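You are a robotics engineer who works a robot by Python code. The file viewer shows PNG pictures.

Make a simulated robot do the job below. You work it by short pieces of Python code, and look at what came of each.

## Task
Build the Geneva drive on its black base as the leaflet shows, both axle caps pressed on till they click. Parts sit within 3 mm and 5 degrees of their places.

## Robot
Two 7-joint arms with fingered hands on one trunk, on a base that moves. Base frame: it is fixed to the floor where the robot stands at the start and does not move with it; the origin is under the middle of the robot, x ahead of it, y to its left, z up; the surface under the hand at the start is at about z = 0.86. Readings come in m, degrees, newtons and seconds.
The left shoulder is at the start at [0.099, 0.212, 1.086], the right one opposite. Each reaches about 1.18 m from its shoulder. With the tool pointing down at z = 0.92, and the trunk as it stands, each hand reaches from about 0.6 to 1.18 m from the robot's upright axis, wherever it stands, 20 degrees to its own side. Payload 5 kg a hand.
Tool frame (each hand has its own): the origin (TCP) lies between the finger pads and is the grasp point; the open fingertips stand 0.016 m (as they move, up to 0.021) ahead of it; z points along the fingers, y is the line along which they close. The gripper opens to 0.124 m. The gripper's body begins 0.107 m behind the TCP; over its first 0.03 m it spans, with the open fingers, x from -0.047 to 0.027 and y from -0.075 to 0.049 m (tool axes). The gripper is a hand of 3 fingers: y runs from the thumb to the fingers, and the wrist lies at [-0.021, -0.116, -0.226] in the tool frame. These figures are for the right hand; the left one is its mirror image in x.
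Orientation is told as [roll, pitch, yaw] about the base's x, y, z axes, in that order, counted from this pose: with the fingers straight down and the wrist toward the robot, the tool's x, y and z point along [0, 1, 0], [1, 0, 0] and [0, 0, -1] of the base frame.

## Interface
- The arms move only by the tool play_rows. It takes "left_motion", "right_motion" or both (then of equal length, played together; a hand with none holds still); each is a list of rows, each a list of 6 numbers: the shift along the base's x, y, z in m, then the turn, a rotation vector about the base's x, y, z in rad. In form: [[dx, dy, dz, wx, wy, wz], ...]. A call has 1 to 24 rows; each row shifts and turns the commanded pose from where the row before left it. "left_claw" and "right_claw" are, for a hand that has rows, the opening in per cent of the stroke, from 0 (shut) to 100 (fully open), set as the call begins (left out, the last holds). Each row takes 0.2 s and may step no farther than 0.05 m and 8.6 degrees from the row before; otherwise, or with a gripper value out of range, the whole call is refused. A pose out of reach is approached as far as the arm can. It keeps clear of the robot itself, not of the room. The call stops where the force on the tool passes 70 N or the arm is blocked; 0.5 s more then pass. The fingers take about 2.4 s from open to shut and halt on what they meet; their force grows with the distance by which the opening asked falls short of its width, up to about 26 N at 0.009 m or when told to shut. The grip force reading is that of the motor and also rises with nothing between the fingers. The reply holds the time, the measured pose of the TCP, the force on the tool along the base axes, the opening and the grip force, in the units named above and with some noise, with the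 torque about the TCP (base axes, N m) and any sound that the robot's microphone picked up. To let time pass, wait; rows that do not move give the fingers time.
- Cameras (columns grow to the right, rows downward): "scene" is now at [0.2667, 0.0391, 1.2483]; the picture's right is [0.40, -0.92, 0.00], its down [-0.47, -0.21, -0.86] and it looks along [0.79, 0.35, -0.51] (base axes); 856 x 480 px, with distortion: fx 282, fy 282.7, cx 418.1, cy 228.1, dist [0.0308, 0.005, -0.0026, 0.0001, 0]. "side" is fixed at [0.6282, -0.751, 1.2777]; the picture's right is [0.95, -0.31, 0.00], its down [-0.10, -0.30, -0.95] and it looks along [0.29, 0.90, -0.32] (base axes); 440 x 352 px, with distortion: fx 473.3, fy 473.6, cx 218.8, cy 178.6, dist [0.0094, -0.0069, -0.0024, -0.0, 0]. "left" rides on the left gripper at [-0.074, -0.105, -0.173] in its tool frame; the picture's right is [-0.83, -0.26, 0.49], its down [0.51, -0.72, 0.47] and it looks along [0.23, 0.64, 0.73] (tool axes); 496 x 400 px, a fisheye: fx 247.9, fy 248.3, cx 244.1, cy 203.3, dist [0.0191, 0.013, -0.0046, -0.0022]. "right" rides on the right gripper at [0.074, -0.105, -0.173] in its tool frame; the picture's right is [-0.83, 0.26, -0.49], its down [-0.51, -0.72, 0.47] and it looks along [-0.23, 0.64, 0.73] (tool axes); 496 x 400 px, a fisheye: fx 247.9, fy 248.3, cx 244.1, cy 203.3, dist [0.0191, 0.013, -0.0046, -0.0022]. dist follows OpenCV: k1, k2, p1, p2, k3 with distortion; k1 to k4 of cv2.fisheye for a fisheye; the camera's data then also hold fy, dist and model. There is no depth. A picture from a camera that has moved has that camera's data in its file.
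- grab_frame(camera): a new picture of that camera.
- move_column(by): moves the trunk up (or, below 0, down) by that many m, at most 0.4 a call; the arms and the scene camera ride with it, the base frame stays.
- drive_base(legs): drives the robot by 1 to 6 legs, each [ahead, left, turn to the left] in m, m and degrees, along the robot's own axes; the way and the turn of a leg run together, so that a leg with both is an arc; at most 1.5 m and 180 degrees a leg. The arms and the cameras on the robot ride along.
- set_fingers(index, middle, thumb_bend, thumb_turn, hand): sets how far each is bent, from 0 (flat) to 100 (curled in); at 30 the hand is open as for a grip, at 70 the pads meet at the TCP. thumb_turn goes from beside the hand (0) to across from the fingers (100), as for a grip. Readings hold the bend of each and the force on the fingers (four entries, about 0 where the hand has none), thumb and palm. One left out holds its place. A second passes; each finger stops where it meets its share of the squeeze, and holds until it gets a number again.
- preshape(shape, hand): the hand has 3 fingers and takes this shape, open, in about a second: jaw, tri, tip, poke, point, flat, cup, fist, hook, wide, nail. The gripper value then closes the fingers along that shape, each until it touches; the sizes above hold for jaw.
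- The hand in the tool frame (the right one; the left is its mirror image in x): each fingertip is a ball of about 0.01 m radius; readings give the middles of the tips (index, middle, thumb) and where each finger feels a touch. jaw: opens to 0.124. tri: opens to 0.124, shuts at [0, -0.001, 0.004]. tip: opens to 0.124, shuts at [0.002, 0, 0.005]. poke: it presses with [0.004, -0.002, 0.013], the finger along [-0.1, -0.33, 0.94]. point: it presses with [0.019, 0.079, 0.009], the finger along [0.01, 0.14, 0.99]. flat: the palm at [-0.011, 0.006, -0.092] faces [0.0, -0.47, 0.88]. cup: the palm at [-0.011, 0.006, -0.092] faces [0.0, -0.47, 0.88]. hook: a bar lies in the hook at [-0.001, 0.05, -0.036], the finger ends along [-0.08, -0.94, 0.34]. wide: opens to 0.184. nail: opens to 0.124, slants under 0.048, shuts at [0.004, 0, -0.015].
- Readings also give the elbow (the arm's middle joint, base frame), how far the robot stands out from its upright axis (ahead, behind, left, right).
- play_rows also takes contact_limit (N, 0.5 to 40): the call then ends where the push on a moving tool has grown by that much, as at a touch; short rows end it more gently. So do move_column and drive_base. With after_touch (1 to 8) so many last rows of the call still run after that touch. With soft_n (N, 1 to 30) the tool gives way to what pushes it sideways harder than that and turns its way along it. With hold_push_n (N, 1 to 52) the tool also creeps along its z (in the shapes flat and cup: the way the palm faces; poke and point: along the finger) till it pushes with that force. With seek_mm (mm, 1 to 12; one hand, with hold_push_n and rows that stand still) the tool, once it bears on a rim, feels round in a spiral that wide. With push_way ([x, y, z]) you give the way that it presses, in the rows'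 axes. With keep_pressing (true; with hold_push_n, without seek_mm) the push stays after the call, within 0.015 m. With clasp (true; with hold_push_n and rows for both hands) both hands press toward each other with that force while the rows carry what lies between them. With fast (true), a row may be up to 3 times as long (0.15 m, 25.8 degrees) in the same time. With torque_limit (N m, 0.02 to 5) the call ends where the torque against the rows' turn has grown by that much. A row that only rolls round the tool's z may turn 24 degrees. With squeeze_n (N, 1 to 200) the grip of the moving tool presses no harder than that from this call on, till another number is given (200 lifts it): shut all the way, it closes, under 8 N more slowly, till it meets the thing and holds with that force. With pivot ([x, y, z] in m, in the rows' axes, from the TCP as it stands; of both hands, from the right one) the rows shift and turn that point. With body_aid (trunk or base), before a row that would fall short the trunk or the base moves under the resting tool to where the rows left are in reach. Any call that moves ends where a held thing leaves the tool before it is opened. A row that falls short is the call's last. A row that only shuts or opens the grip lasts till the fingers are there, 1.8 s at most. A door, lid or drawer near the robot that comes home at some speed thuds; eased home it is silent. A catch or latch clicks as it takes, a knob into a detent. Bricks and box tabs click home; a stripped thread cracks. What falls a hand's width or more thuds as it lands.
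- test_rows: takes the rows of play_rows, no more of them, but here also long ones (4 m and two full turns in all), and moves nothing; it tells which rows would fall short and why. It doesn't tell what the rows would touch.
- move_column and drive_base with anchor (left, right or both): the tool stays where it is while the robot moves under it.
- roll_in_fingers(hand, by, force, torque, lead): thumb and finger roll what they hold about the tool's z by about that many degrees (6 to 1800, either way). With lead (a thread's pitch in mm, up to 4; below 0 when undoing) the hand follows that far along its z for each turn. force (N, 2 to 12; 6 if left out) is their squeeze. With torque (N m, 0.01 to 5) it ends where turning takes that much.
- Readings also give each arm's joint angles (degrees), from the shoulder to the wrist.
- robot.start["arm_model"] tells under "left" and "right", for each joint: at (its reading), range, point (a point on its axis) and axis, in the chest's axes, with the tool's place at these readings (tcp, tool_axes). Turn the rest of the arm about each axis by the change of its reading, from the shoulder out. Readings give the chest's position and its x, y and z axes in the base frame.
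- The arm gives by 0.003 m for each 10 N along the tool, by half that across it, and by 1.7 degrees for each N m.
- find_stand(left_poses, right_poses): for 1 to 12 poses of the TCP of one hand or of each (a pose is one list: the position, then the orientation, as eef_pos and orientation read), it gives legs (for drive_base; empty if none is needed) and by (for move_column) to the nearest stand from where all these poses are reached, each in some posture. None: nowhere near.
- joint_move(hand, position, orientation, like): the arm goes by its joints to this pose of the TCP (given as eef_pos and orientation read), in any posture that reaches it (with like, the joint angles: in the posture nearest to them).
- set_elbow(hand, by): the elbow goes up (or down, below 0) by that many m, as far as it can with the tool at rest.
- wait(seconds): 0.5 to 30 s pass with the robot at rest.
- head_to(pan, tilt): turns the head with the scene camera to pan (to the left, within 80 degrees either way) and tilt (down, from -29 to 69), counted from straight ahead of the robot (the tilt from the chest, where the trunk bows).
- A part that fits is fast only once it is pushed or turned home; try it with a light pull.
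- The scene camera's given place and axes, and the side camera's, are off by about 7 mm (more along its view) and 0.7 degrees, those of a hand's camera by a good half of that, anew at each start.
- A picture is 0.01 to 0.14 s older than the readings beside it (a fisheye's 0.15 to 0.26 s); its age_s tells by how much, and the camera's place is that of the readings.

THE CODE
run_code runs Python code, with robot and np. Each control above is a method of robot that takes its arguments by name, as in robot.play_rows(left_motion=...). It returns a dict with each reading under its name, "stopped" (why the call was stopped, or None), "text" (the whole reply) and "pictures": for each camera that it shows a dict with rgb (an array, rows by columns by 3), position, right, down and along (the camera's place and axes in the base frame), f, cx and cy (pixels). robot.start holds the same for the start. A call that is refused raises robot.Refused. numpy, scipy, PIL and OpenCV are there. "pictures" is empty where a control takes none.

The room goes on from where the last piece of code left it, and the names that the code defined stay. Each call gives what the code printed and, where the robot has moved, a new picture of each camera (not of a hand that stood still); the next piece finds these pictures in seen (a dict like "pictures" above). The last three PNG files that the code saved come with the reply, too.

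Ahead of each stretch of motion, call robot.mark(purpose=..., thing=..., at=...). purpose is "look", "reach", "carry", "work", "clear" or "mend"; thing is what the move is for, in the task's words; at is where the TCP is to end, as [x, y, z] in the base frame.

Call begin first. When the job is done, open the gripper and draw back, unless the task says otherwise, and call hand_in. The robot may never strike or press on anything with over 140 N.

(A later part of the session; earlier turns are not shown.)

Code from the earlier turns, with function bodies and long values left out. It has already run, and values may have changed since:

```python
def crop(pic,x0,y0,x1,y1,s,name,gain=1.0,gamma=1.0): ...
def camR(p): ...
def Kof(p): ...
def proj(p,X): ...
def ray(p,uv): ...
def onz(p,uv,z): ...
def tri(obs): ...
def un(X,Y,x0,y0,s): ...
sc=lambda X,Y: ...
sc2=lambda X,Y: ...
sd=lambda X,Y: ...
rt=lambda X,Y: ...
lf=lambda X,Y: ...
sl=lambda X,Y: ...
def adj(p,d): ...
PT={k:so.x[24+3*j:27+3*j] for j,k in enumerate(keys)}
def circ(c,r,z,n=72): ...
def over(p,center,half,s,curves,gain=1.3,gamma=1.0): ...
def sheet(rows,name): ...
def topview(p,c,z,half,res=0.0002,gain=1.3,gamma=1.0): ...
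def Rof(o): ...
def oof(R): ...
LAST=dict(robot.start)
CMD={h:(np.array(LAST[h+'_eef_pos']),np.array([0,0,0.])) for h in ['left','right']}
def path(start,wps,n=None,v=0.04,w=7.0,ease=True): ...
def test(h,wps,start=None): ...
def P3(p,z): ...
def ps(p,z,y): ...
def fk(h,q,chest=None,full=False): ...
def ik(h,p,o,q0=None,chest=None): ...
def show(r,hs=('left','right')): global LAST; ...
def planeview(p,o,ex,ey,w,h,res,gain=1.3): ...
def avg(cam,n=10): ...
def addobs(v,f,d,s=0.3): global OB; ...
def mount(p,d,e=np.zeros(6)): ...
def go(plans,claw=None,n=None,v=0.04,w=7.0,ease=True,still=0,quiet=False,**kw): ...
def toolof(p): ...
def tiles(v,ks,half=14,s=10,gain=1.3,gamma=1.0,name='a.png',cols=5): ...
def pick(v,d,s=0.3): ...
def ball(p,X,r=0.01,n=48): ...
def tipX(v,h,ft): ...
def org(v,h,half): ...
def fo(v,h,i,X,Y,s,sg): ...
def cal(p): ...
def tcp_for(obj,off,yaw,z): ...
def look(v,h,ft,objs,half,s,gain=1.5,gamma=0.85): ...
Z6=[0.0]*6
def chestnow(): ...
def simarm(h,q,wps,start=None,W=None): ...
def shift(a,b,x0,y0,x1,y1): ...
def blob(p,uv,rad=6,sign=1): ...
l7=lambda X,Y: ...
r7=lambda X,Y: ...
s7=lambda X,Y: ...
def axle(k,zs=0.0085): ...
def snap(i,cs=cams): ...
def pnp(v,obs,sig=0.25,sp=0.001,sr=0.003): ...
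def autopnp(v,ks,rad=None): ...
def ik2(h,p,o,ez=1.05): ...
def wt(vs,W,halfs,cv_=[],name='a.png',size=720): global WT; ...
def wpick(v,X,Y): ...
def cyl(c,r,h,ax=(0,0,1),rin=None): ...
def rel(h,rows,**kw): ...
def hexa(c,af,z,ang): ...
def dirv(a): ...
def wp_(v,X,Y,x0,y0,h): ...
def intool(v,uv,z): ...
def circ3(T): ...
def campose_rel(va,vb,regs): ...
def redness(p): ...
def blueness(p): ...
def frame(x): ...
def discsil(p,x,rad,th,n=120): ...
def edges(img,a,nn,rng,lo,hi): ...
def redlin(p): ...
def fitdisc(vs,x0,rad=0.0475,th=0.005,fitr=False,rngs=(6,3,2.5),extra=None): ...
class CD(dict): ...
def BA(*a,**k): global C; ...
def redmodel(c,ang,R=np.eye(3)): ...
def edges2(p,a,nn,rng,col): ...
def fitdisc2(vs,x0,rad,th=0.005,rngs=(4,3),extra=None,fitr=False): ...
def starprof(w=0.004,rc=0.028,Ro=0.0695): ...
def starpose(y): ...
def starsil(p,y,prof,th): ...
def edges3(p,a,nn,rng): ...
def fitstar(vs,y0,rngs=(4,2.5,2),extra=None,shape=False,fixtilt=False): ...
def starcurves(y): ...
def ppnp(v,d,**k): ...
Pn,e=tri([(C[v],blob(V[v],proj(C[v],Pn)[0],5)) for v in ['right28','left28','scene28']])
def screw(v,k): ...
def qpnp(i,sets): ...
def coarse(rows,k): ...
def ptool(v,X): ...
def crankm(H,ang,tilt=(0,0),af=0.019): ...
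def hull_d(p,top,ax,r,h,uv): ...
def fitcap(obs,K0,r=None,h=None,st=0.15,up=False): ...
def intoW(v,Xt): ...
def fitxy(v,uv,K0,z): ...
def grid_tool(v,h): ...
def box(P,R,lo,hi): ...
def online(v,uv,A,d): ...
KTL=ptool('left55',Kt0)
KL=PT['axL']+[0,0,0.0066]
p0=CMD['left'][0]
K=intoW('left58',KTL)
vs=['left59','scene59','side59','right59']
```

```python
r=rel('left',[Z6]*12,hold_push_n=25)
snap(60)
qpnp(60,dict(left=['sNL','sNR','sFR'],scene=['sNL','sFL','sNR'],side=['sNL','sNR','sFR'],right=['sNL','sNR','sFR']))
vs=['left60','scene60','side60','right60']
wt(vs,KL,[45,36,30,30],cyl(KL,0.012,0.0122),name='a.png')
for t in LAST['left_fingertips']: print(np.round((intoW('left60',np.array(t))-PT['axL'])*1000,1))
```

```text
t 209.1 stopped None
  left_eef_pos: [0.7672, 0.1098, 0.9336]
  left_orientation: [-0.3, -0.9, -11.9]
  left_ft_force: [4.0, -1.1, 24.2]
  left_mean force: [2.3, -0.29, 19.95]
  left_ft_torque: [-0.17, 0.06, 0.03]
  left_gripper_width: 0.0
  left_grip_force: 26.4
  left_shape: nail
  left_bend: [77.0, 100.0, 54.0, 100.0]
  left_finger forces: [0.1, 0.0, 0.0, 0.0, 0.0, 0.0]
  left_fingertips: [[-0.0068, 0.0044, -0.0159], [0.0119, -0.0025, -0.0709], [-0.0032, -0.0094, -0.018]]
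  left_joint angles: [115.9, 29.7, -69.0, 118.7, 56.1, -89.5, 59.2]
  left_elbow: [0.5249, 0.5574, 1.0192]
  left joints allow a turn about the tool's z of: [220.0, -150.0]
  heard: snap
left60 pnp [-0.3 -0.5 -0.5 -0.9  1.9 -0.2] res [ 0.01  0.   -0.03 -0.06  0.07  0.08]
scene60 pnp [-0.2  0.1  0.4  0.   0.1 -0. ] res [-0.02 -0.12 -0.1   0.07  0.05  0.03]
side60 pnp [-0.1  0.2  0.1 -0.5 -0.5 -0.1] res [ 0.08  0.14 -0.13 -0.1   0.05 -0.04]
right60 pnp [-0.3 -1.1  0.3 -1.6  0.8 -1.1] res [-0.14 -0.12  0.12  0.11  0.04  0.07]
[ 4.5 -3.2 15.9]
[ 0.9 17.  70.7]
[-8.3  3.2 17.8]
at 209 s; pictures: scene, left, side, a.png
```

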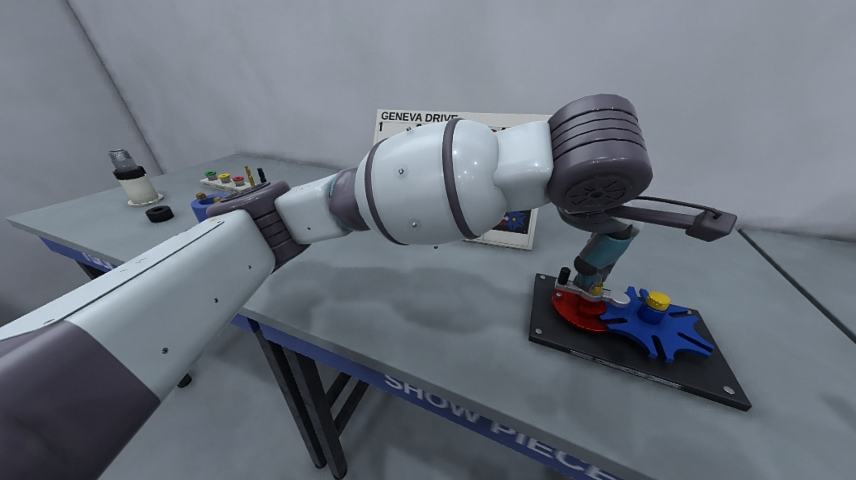

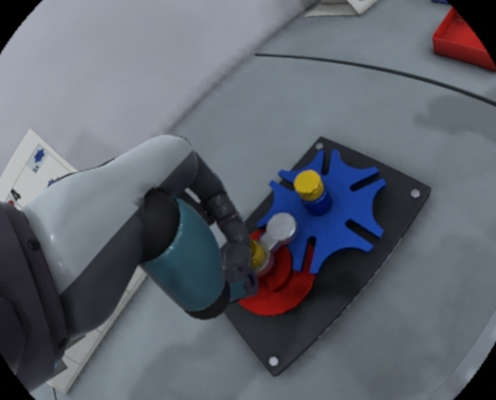

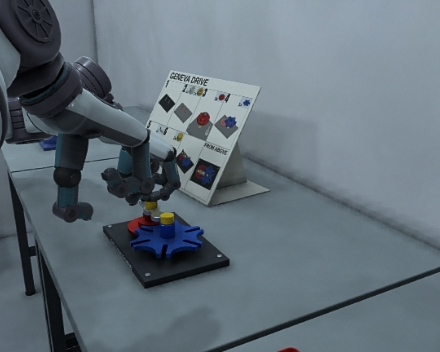

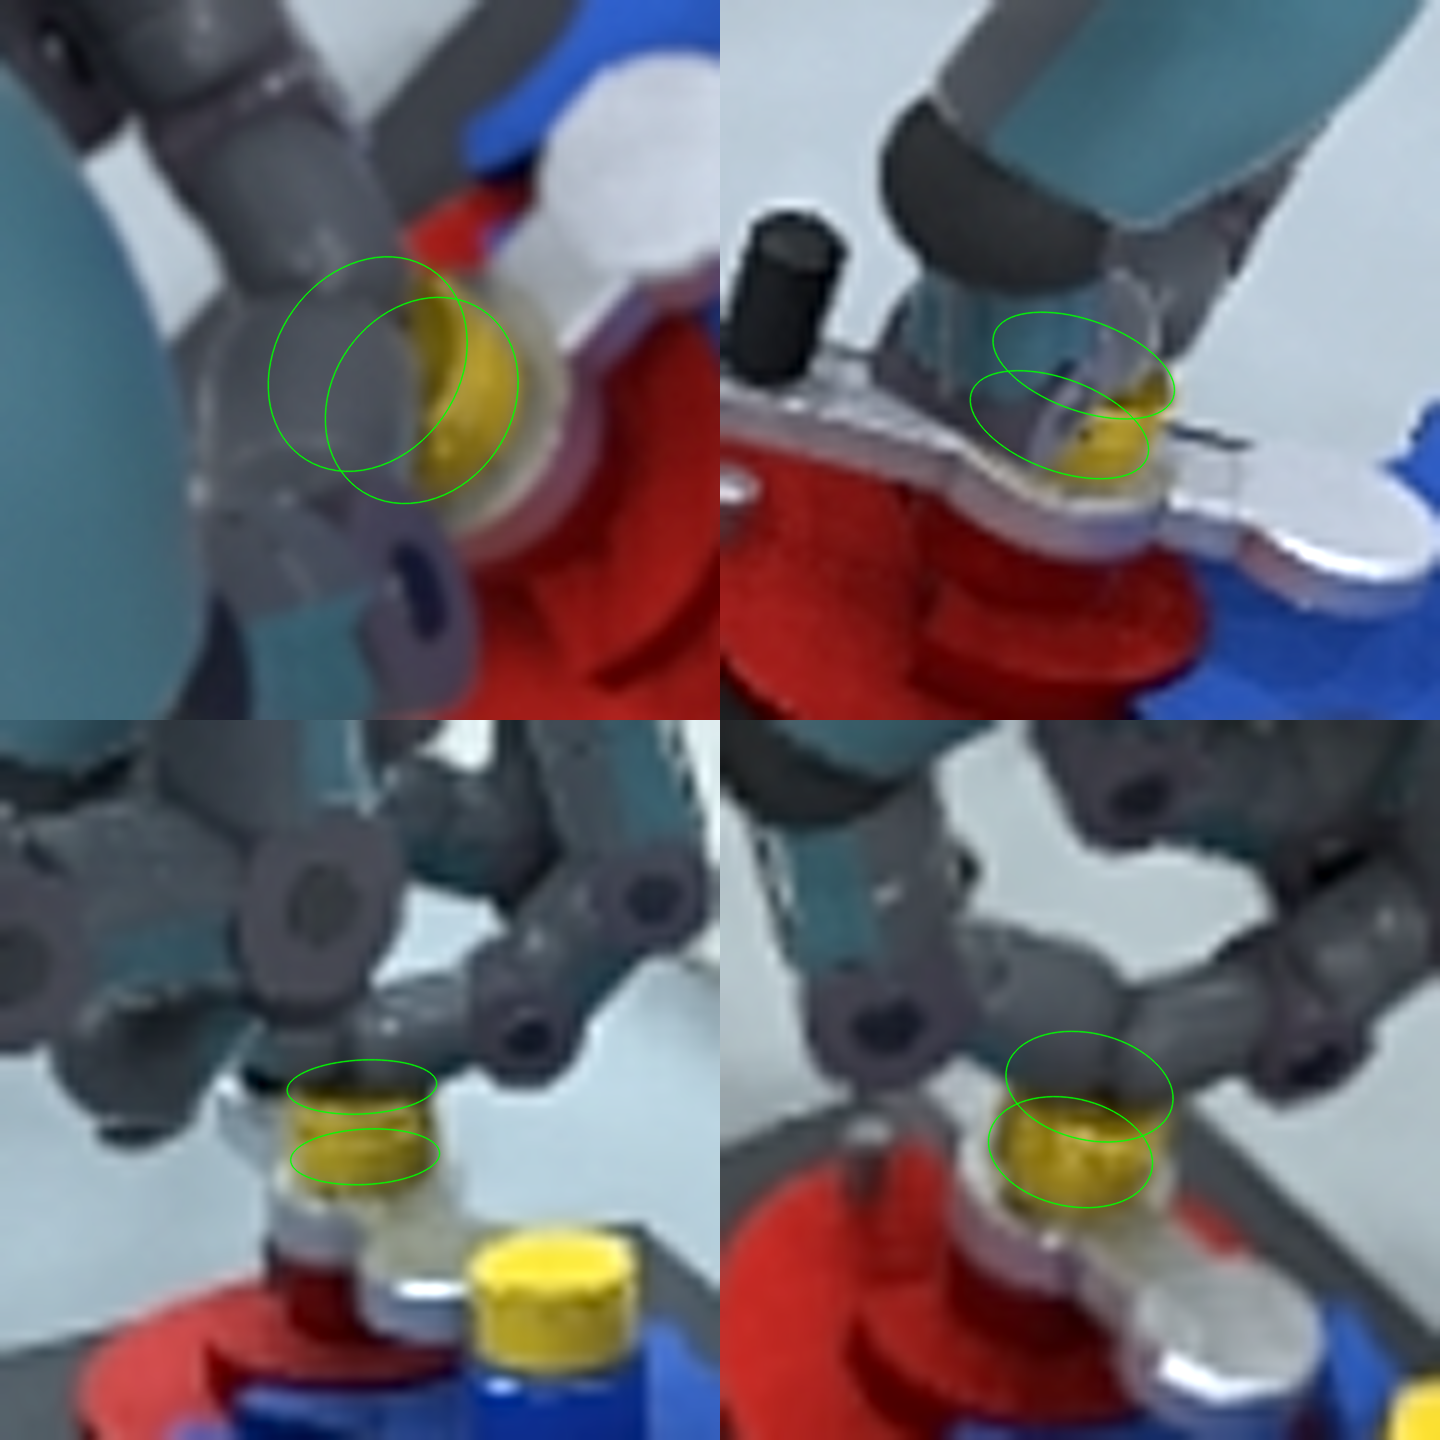

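```python
robot.mark(purpose='work',thing='yellow axle cap',at=[0.768,0.107,0.9215])
r=rel('left',[[0,0,0.007],[0,0,0.005],[0,0,0.002]],left_claw=27)
P=np.array(r['left_eef_pos']); d=np.array([0.7682,0.1075,0.922])-P; print(d)
r=rel('left',[np.r_[d[:2]*g,d[2]*f] for f,g in ((0.2,0.5),(0.3,0.5),(0.3,0),(0.2,0))]+[Z6],contact_limit=3)
snap(61)
qpnp(61,dict(left=['sNL','sNR','sFR'],scene=['sNL','sFL','sNR'],side=['sNL','sNR','sFR'],right=['sNL','sNR','sFR']))
vs=['left61','scene61','side61','right61']; KF_=PT['axL']+[0,0,0.0052]
wt(vs,KL,[45,36,30,30],cyl(KF_,0.012,0.0122),name='a.png')
for t in LAST['left_fingertips']: print(np.round((intoW('left61',np.array(t))-PT['axL'])*1000,1))
```

```text
t 210.2 stopped None
  left_eef_pos: [0.7679, 0.11, 0.9362]
  left_orientation: [0.0, -0.5, -11.9]
  left_ft_force: [0.1, 0.4, -0.6]
  left_ft_torque: [0.01, -0.02, 0.01]
  left_gripper_width: 0.035
  left_grip_force: 0.0
  left_shape: nail
  left_bend: [70.0, 93.0, 50.0, 100.0]
  left_finger forces: [0.0, 0.0, 0.0, 0.0, 0.1, 0.1]
  left_fingertips: [[-0.0043, 0.0282, -0.0143], [0.013, -0.004, -0.0568], [-0.0026, -0.0277, -0.0161]]
  left_joint angles: [116.1, 29.4, -68.9, 118.6, 56.4, -90.2, 59.1]
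  left_elbow: [0.5256, 0.5559, 1.0203]
  left joints allow a turn about the tool's z of: [220.0, -140.0]
[ 0.0003 -0.0025 -0.0142]
t 211.5 stopped None
  left_eef_pos: [0.7682, 0.1079, 0.9214]
  left_orientation: [0.0, -0.5, -11.9]
  left_ft_force: [-0.1, 0.2, -0.1]
  left_ft_torque: [0.02, -0.01, -0.03]
  left_gripper_width: 0.0341
  left_grip_force: 0.1
  left_shape: nail
  left_bend: [70.0, 93.0, 50.0, 100.0]
  left_finger forces: [0.1, 0.1, 0.0, 0.0, 0.0, 0.0]
  left_fingertips: [[-0.0046, 0.0274, -0.0146], [0.013, -0.004, -0.0568], [-0.0026, -0.0277, -0.0161]]
  left_joint angles: [115.0, 29.5, -69.5, 118.9, 55.0, -89.6, 59.4]
  left_elbow: [0.5226, 0.5526, 1.012]
  left joints allow a turn about the tool's z of: [220.0, -150.0]
left61 pnp [-0.1 -0.4  0.  -1.4  0.4  1.5] res [ 0.04  0.07 -0.09 -0.07  0.07  0.  ]
scene61 pnp [ 0.2 -0.   0.   0.1  0.1 -0.1] res [ 0.05 -0.09 -0.04  0.08 -0.    0.01]
side61 pnp [-0.1  0.2  0.1 -0.5 -0.6 -0.1] res [ 0.06  0.15 -0.1  -0.11  0.04 -0.02]
right61 pnp [ 0.3 -0.5 -0.1 -1.   0.3 -1.2] res [ 0.   -0.05  0.12  0.   -0.1   0.08]
[27.  -7.6  1.1]
[-0.3 16.2 43. ]
[-26.5   5.7   2.2]
at 212 s; pictures: scene, left, side, a.png
```

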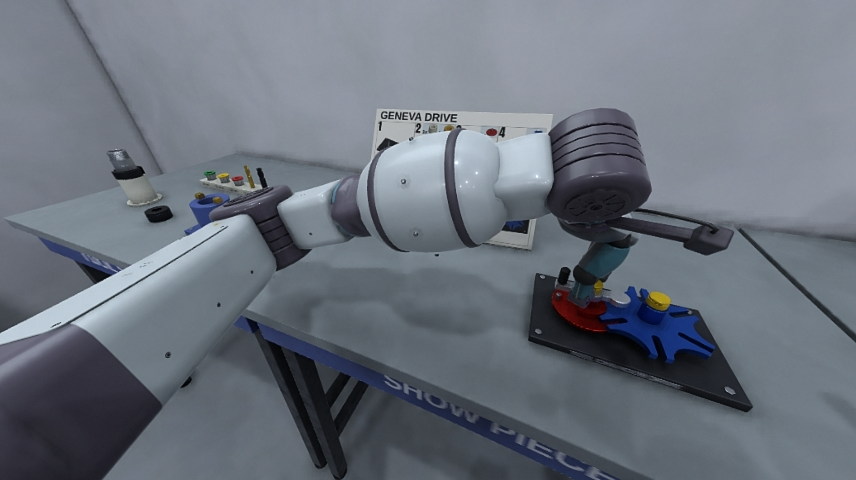

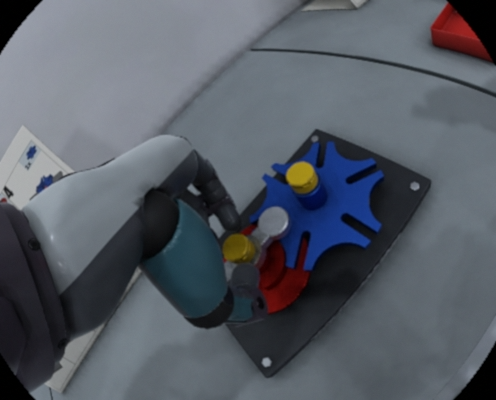

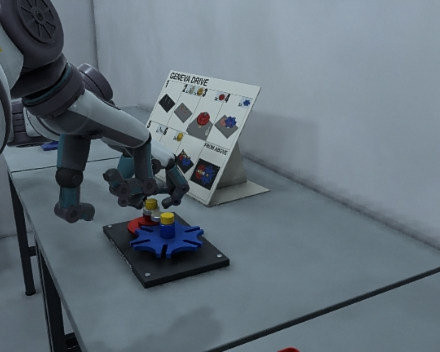

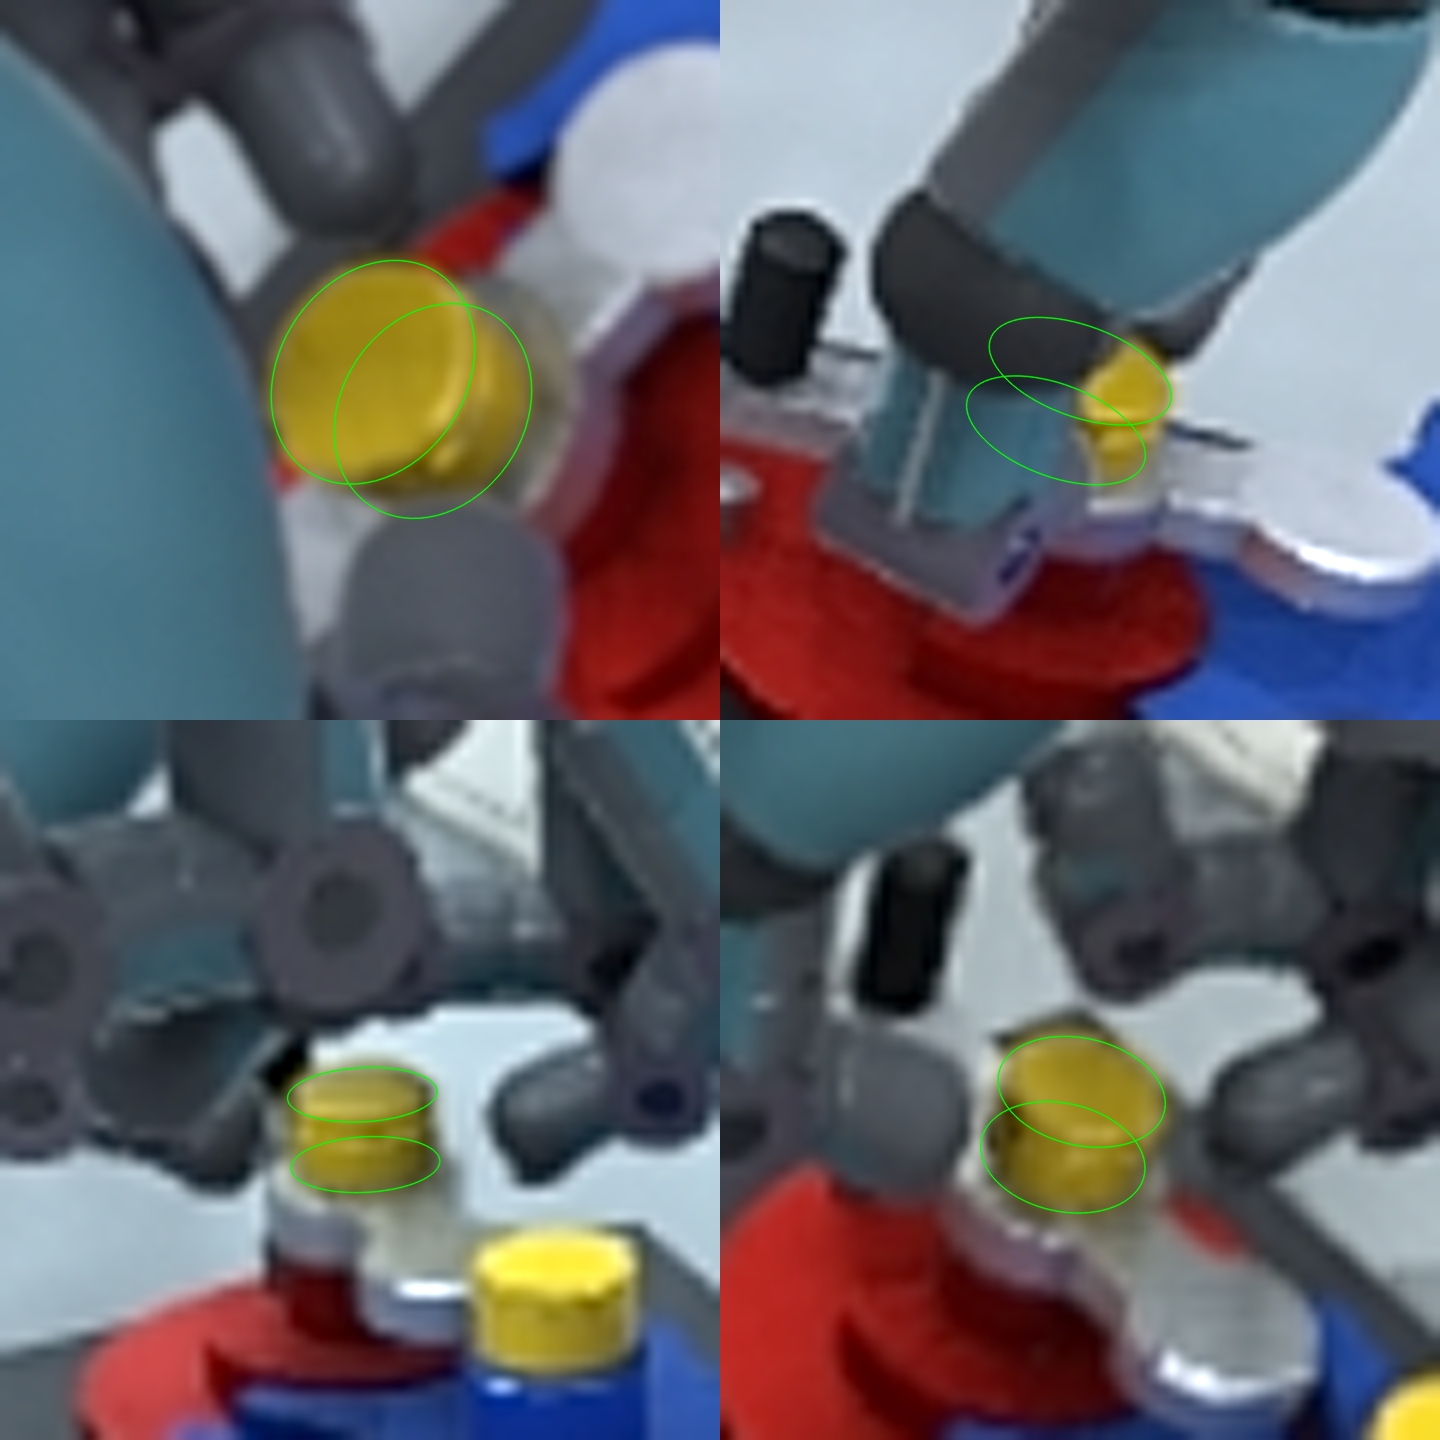

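```python
r=rel('left',[[0,0,0.001]]+[Z6]*5,left_claw=0,squeeze_n=9)
z0=r['left_eef_pos'][2]
r=rel('left',[[0,0,0.001]]*7+[Z6]*2,contact_limit=3)
print('rise',r['left_eef_pos'][2]-z0)
snap(62)
qpnp(62,dict(left=['sNL','sNR','sFR'],scene=['sNL','sFL','sNR'],side=['sNL','sNR','sFR'],right=['sNL','sNR','sFR']))
vs=['left62','scene62','side62','right62']
wt(vs,KL,[45,36,30,30],cyl(KF_,0.012,0.0122),name='a.png')
```

```text
t 213.2 stopped None
  left_eef_pos: [0.7673, 0.1087, 0.9211]
  left_orientation: [0.0, -0.4, -11.9]
  left_ft_force: [0.2, -0.8, -0.3]
  left_mean force: [0.37, -0.08, -0.09]
  left_ft_torque: [0.04, -0.02, 0.0]
  left_gripper_width: 0.0178
  left_grip_force: 8.8
  left_shape: nail
  left_bend: [73.0, 97.0, 50.0, 100.0]
  left_finger forces: [7.3, 0.0, 0.0, 0.1, 7.4, 0.0]
  left_fingertips: [[-0.0049, 0.0178, -0.015], [0.0125, -0.0043, -0.0653], [-0.0027, -0.0221, -0.0176]]
  left_touch: [[-0.0042, 0.0103, -0.015], -, [-0.0024, -0.0136, -0.0155]]
  left_joint angles: [115.0, 29.4, -69.5, 118.9, 55.1, -89.7, 59.4]
  left_elbow: [0.5246, 0.5529, 1.0125]
  left joints allow a turn about the tool's z of: [220.0, -150.0]
t 214.7 stopped stopped in row 5 (left hand): the force on the tool changed by as much as was asked; the commanded pose now lies on the row's line, as far along as the tool got
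  left_eef_pos: [0.7677, 0.1066, 0.9217]
  left_orientation: [0.0, -0.5, -11.9]
  left_ft_force: [-0.2, 0.3, -0.5]
  left_ft_torque: [0.0, 0.02, -0.02]
  left_gripper_width: 0.0153
  left_grip_force: 9.0
  left_shape: nail
  left_bend: [73.0, 100.0, 50.0, 100.0]
  left_finger forces: [8.5, 0.0, 0.1, 0.0, 8.6, 0.0]
  left_fingertips: [[-0.0049, 0.0165, -0.0139], [0.0135, -0.0029, -0.0722], [-0.0029, -0.0219, -0.0151]]
  left_touch: [[-0.0042, 0.0101, -0.013], -, [-0.0029, -0.015, -0.0152]]
  left_joint angles: [115.0, 29.4, -69.3, 118.9, 55.1, -89.8, 59.3]
  left_elbow: [0.525, 0.5519, 1.012]
  left joints allow a turn about the tool's z of: [220.0, -140.0]
  stopped in row 5 (left hand): the force on the tool changed by as much as was asked; the commanded pose now lies on the row's line, as far along as the tool got
rise 0.0005999999999999339
left62 pnp [-0.  -0.1  0.  -0.4  0.8  1.3] res [ 0.01  0.07 -0.09 -0.08  0.09  0.03]
scene62 pnp [ 0.2  0.   0.1 -0.1  0.2 -0.1] res [ 0.02 -0.11 -0.03  0.11  0.01  0.01]
side62 pnp [-0.   0.2  0.1 -0.5 -0.6 -0.1] res [ 0.06  0.14 -0.1  -0.11  0.04 -0.03]
right62 pnp [ 0.3 -0.5 -0.1 -1.1  0.1 -1.3] res [-0.01 -0.05  0.12 -0.01 -0.08  0.09]
at 215 s; pictures: scene, left, side, a.png
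```

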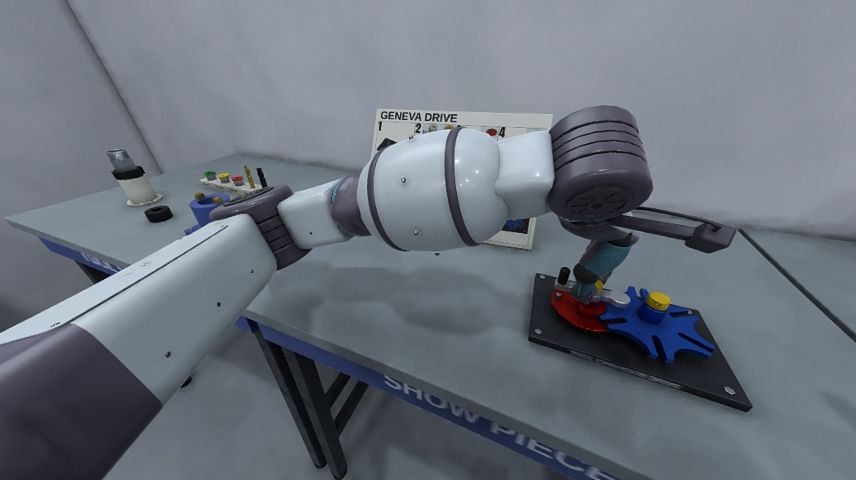

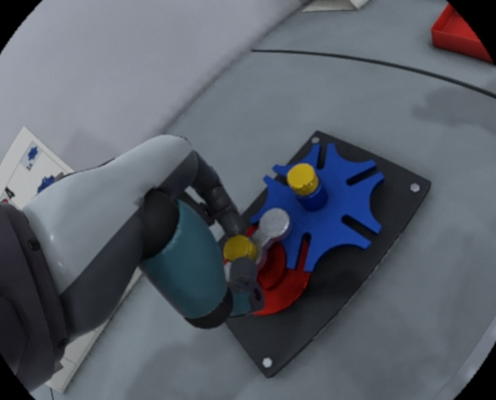

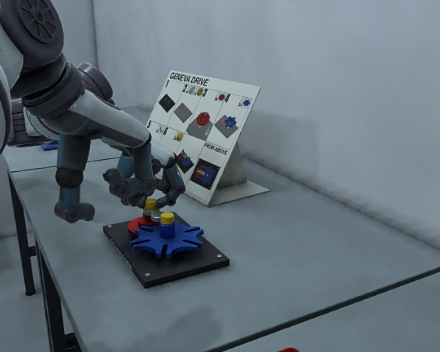

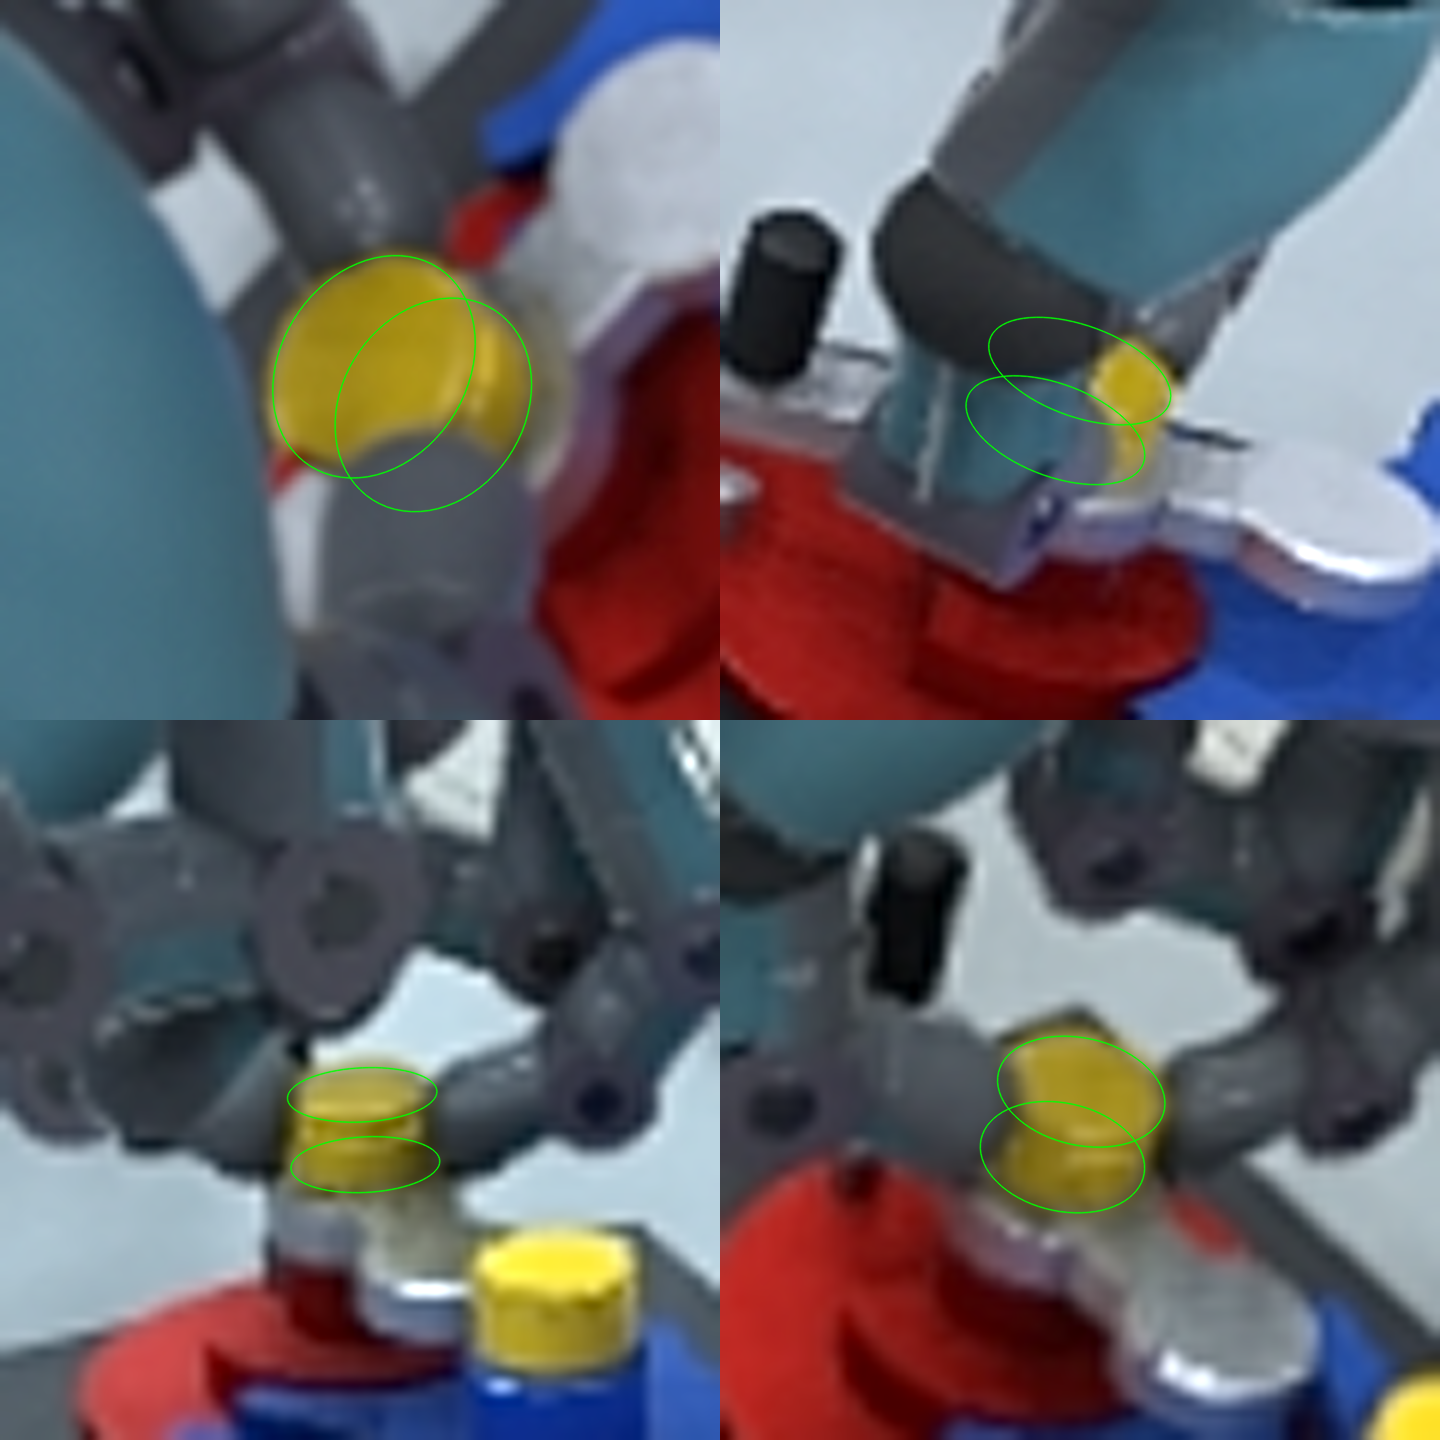

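```python
pl=CMD['left'][0]
wl=[(pl+[0,0,0.06],[0,0,-12]),((0.745,0.16,1.04),[0,0,-15]),((0.68,0.29,1.06),[0,0,-22])]
for o_ in simarm('left',LAST['left_joint angles'],wl): print(o_)
robot.mark(purpose='clear',thing='yellow axle cap',at=[0.68,0.29,1.06])
rows=[Z6,Z6]+path(CMD['left'],wl,15,0.04,7,True)+[Z6]*2
r=rel('left',[np.array(x,float) for x in rows],left_claw=40)
snap(63)
tiles('left63',['sNL','sFL','sNR','sFR','axR'],name='b.png')
```

```text
(array([118.,  28., -65., 117.,  60., -94.,  58.]), array([0.5364, 0.5426, 1.0386]), 0.0)
(array([121.,  33., -59., 119.,  68., -95.,  52.]), array([0.5074, 0.583 , 1.0644]), 0.0)
(array([114.,  49., -45., 125.,  80., -94.,  36.]), array([0.4015, 0.6723, 1.0357]), 0.0)
t 219.7 stopped None
  left_eef_pos: [0.6782, 0.2893, 1.0588]
  left_orientation: [-0.2, -0.1, -22.0]
  left_ft_force: [0.1, -0.5, -0.7]
  left_mean force: [-0.44, 0.14, -0.19]
  left_ft_torque: [0.01, -0.01, 0.04]
  left_gripper_width: 0.0499
  left_grip_force: 0.1
  left_shape: nail
  left_bend: [62.0, 93.0, 44.0, 100.0]
  left_finger forces: [0.0, 0.1, 0.0, 0.1, 0.0, 0.1]
  left_fingertips: [[-0.003, 0.0341, -0.0129], [0.0123, -0.0045, -0.0572], [-0.0028, -0.0354, -0.015]]
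  left_joint angles: [117.9, 52.0, -50.8, 125.5, 81.6, -90.2, 36.6]
  left_elbow: [0.3864, 0.6834, 1.0628]
  left joints allow a turn about the tool's z of: [200.0, -140.0]
at 220 s; pictures: scene, left, side, b.png
```

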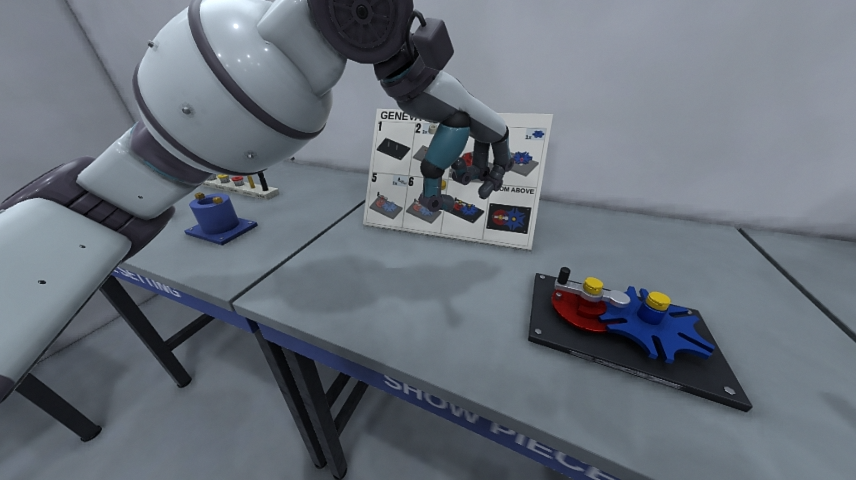

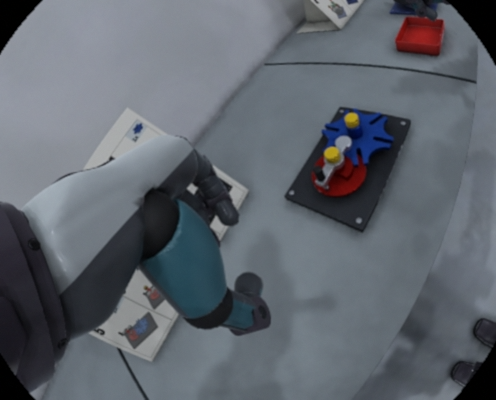

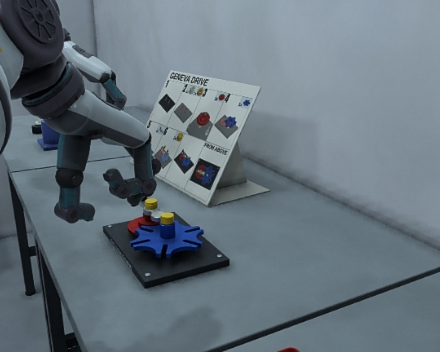

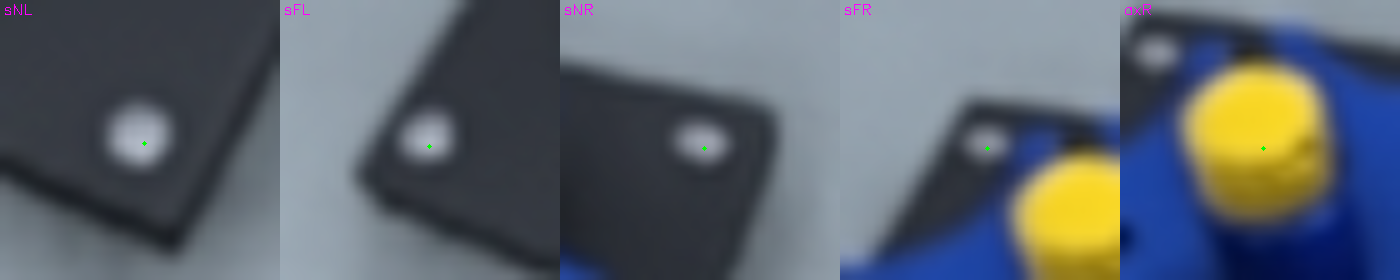

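```python
qpnp(63,dict(left=['sNL','sFL','sNR','sFR'],scene=['sNL','sFL','sNR'],side=['sNL','sNR','sFR'],right=['sNL','sNR','sFR']))
vs=['left63','scene63','side63','right63']; Mid=(PT['axL']+PT['axR'])/2-[0,0,0.025]
pinI=np.r_[PT['axL'][:2]+0.0404*dirv(101.25)[:2],Pn[2]]
cv_=crankm(np.r_[PT['axL'][:2],0.9235],101.25)[2:]+[circ(pinI,0.003,pinI[2])]+cyl(PT['axL']+[0,0,0.0052],0.012,0.0122)+cyl(PT['axR']+[0,0,0.0052],0.012,0.0122)
wt(vs,Mid,[60,90,60,60],cv_,name='a.png')
wt(vs,Mid,[60,90,60,60],[],name='c.png')
```

```text
left63 pnp [-0.5  0.1 -0.2  0.7  1.7  1.5] res [ 0.16 -0.08 -0.08  0.09  0.03  0.09 -0.1  -0.03]
scene63 pnp [ 0.1  0.1  0.1 -0.1  0.1 -0.3] res [-0.01 -0.1  -0.02  0.09  0.02  0.01]
side63 pnp [-0.1  0.3  0.1 -0.6 -0.7 -0.1] res [ 0.12  0.17 -0.13 -0.11  0.02 -0.06]
right63 pnp [ 0.2 -0.5  0.  -0.8  0.1 -1.2] res [-0.02 -0.06  0.1   0.01 -0.06  0.08]
at 220 s; pictures: a.png, c.png
```

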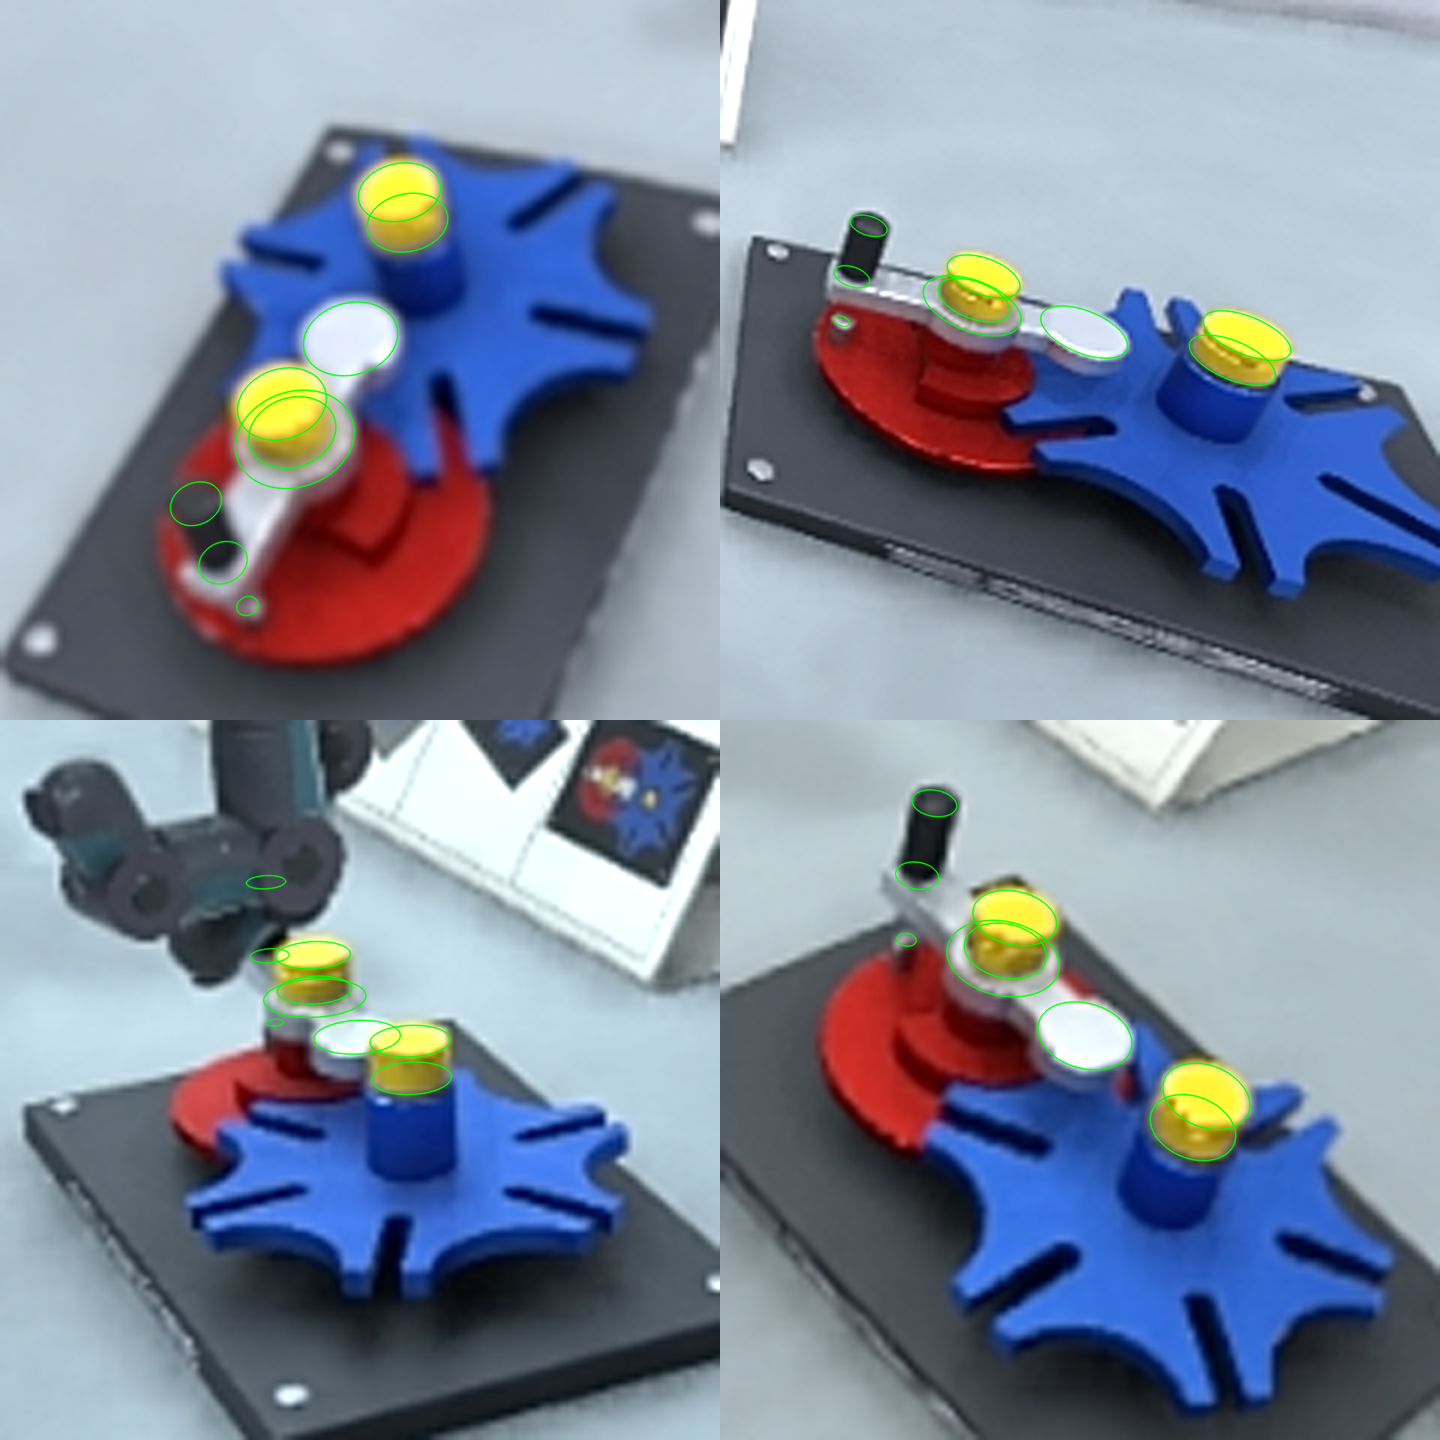

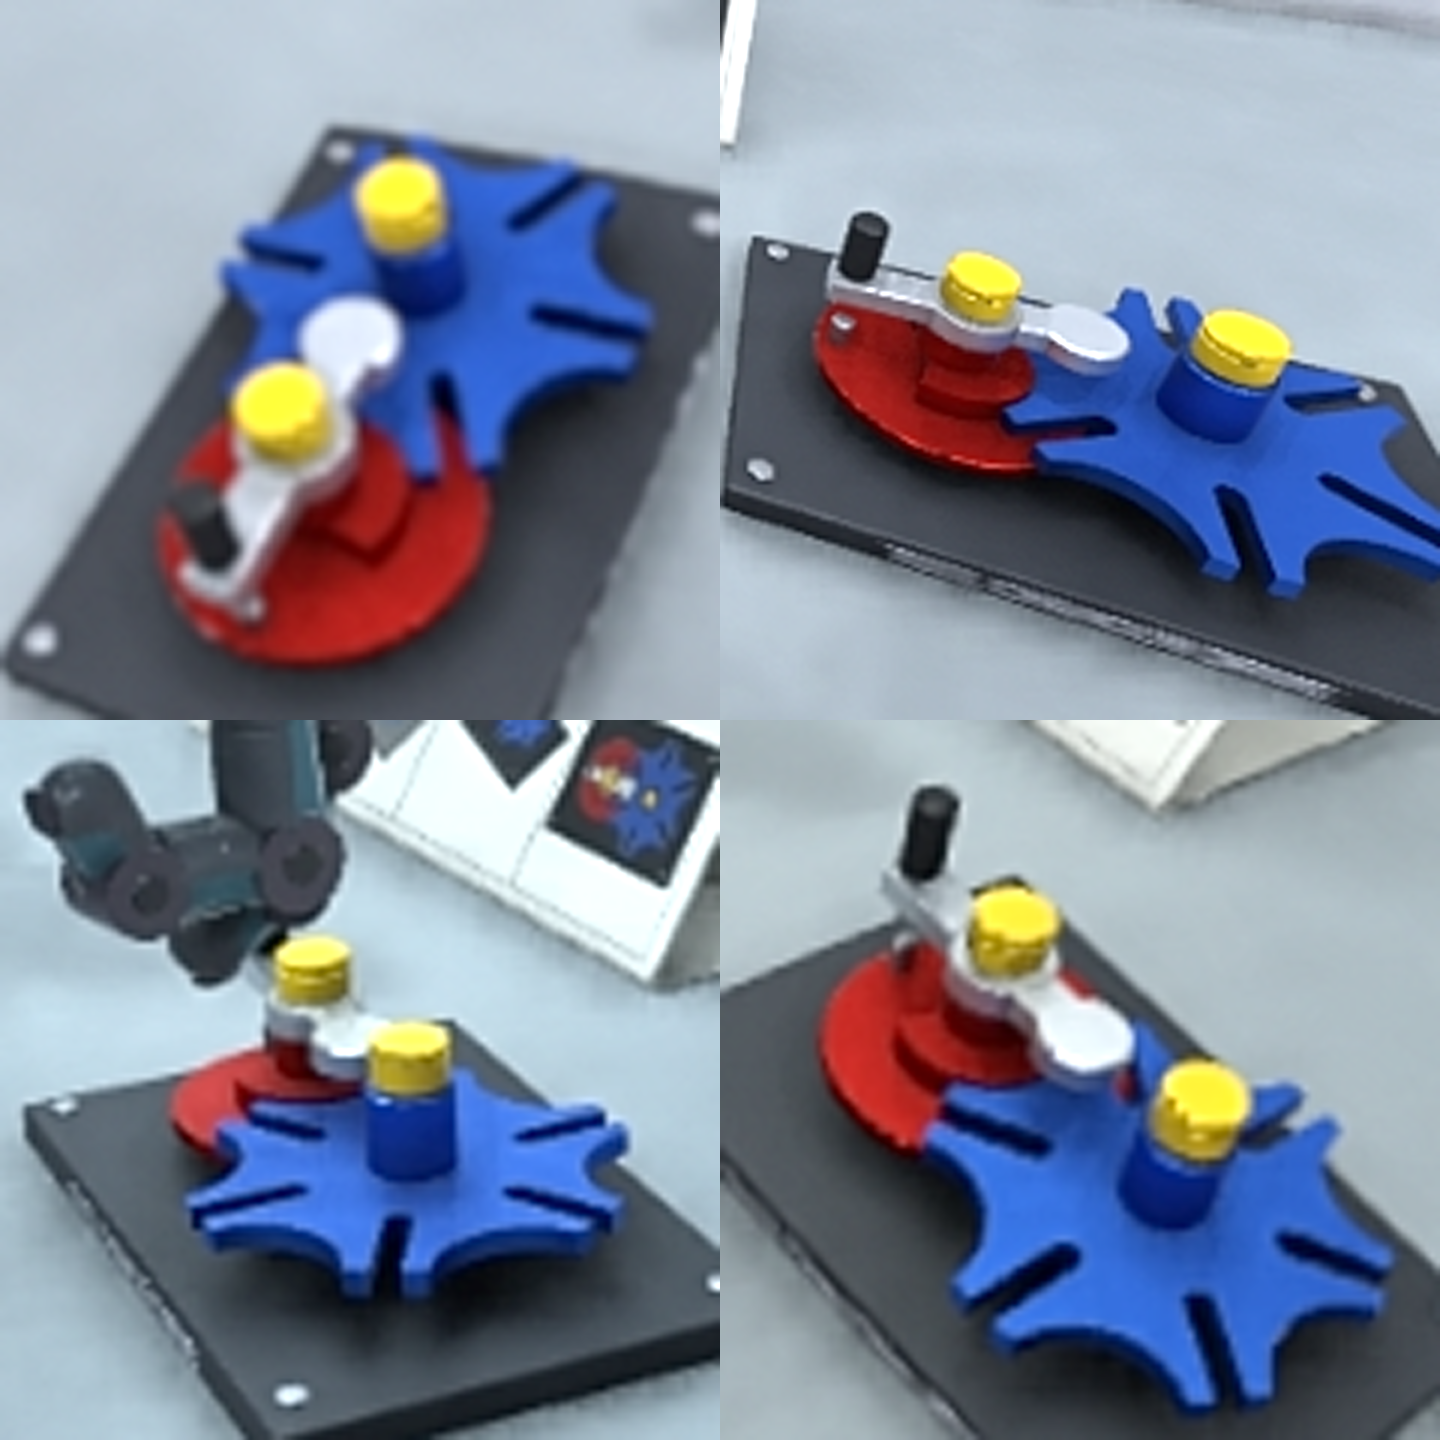

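```python
y,sh=fitstar(['scene63','right63','left63','side63'],np.r_[PT['axR'][:2],0.8905,0,0,np.radians(11.3)])
print('star centre - axle (mm)',np.round((y[:2]-PT['axR'][:2])*1000,1))
wt(vs,Mid,[60,90,60,60],starcurves(y),name='a.png')
```

```text
[('scene63', 49), ('right63', 46), ('left63', 33), ('side63', 36)] med 0.35 c [0.7802 0.0265 0.8928] tilt,yaw [-1.2005  0.8599 10.9149] 
star centre - axle (mm) [-1.1  0.6]
at 220 s; pictures: a.png
```

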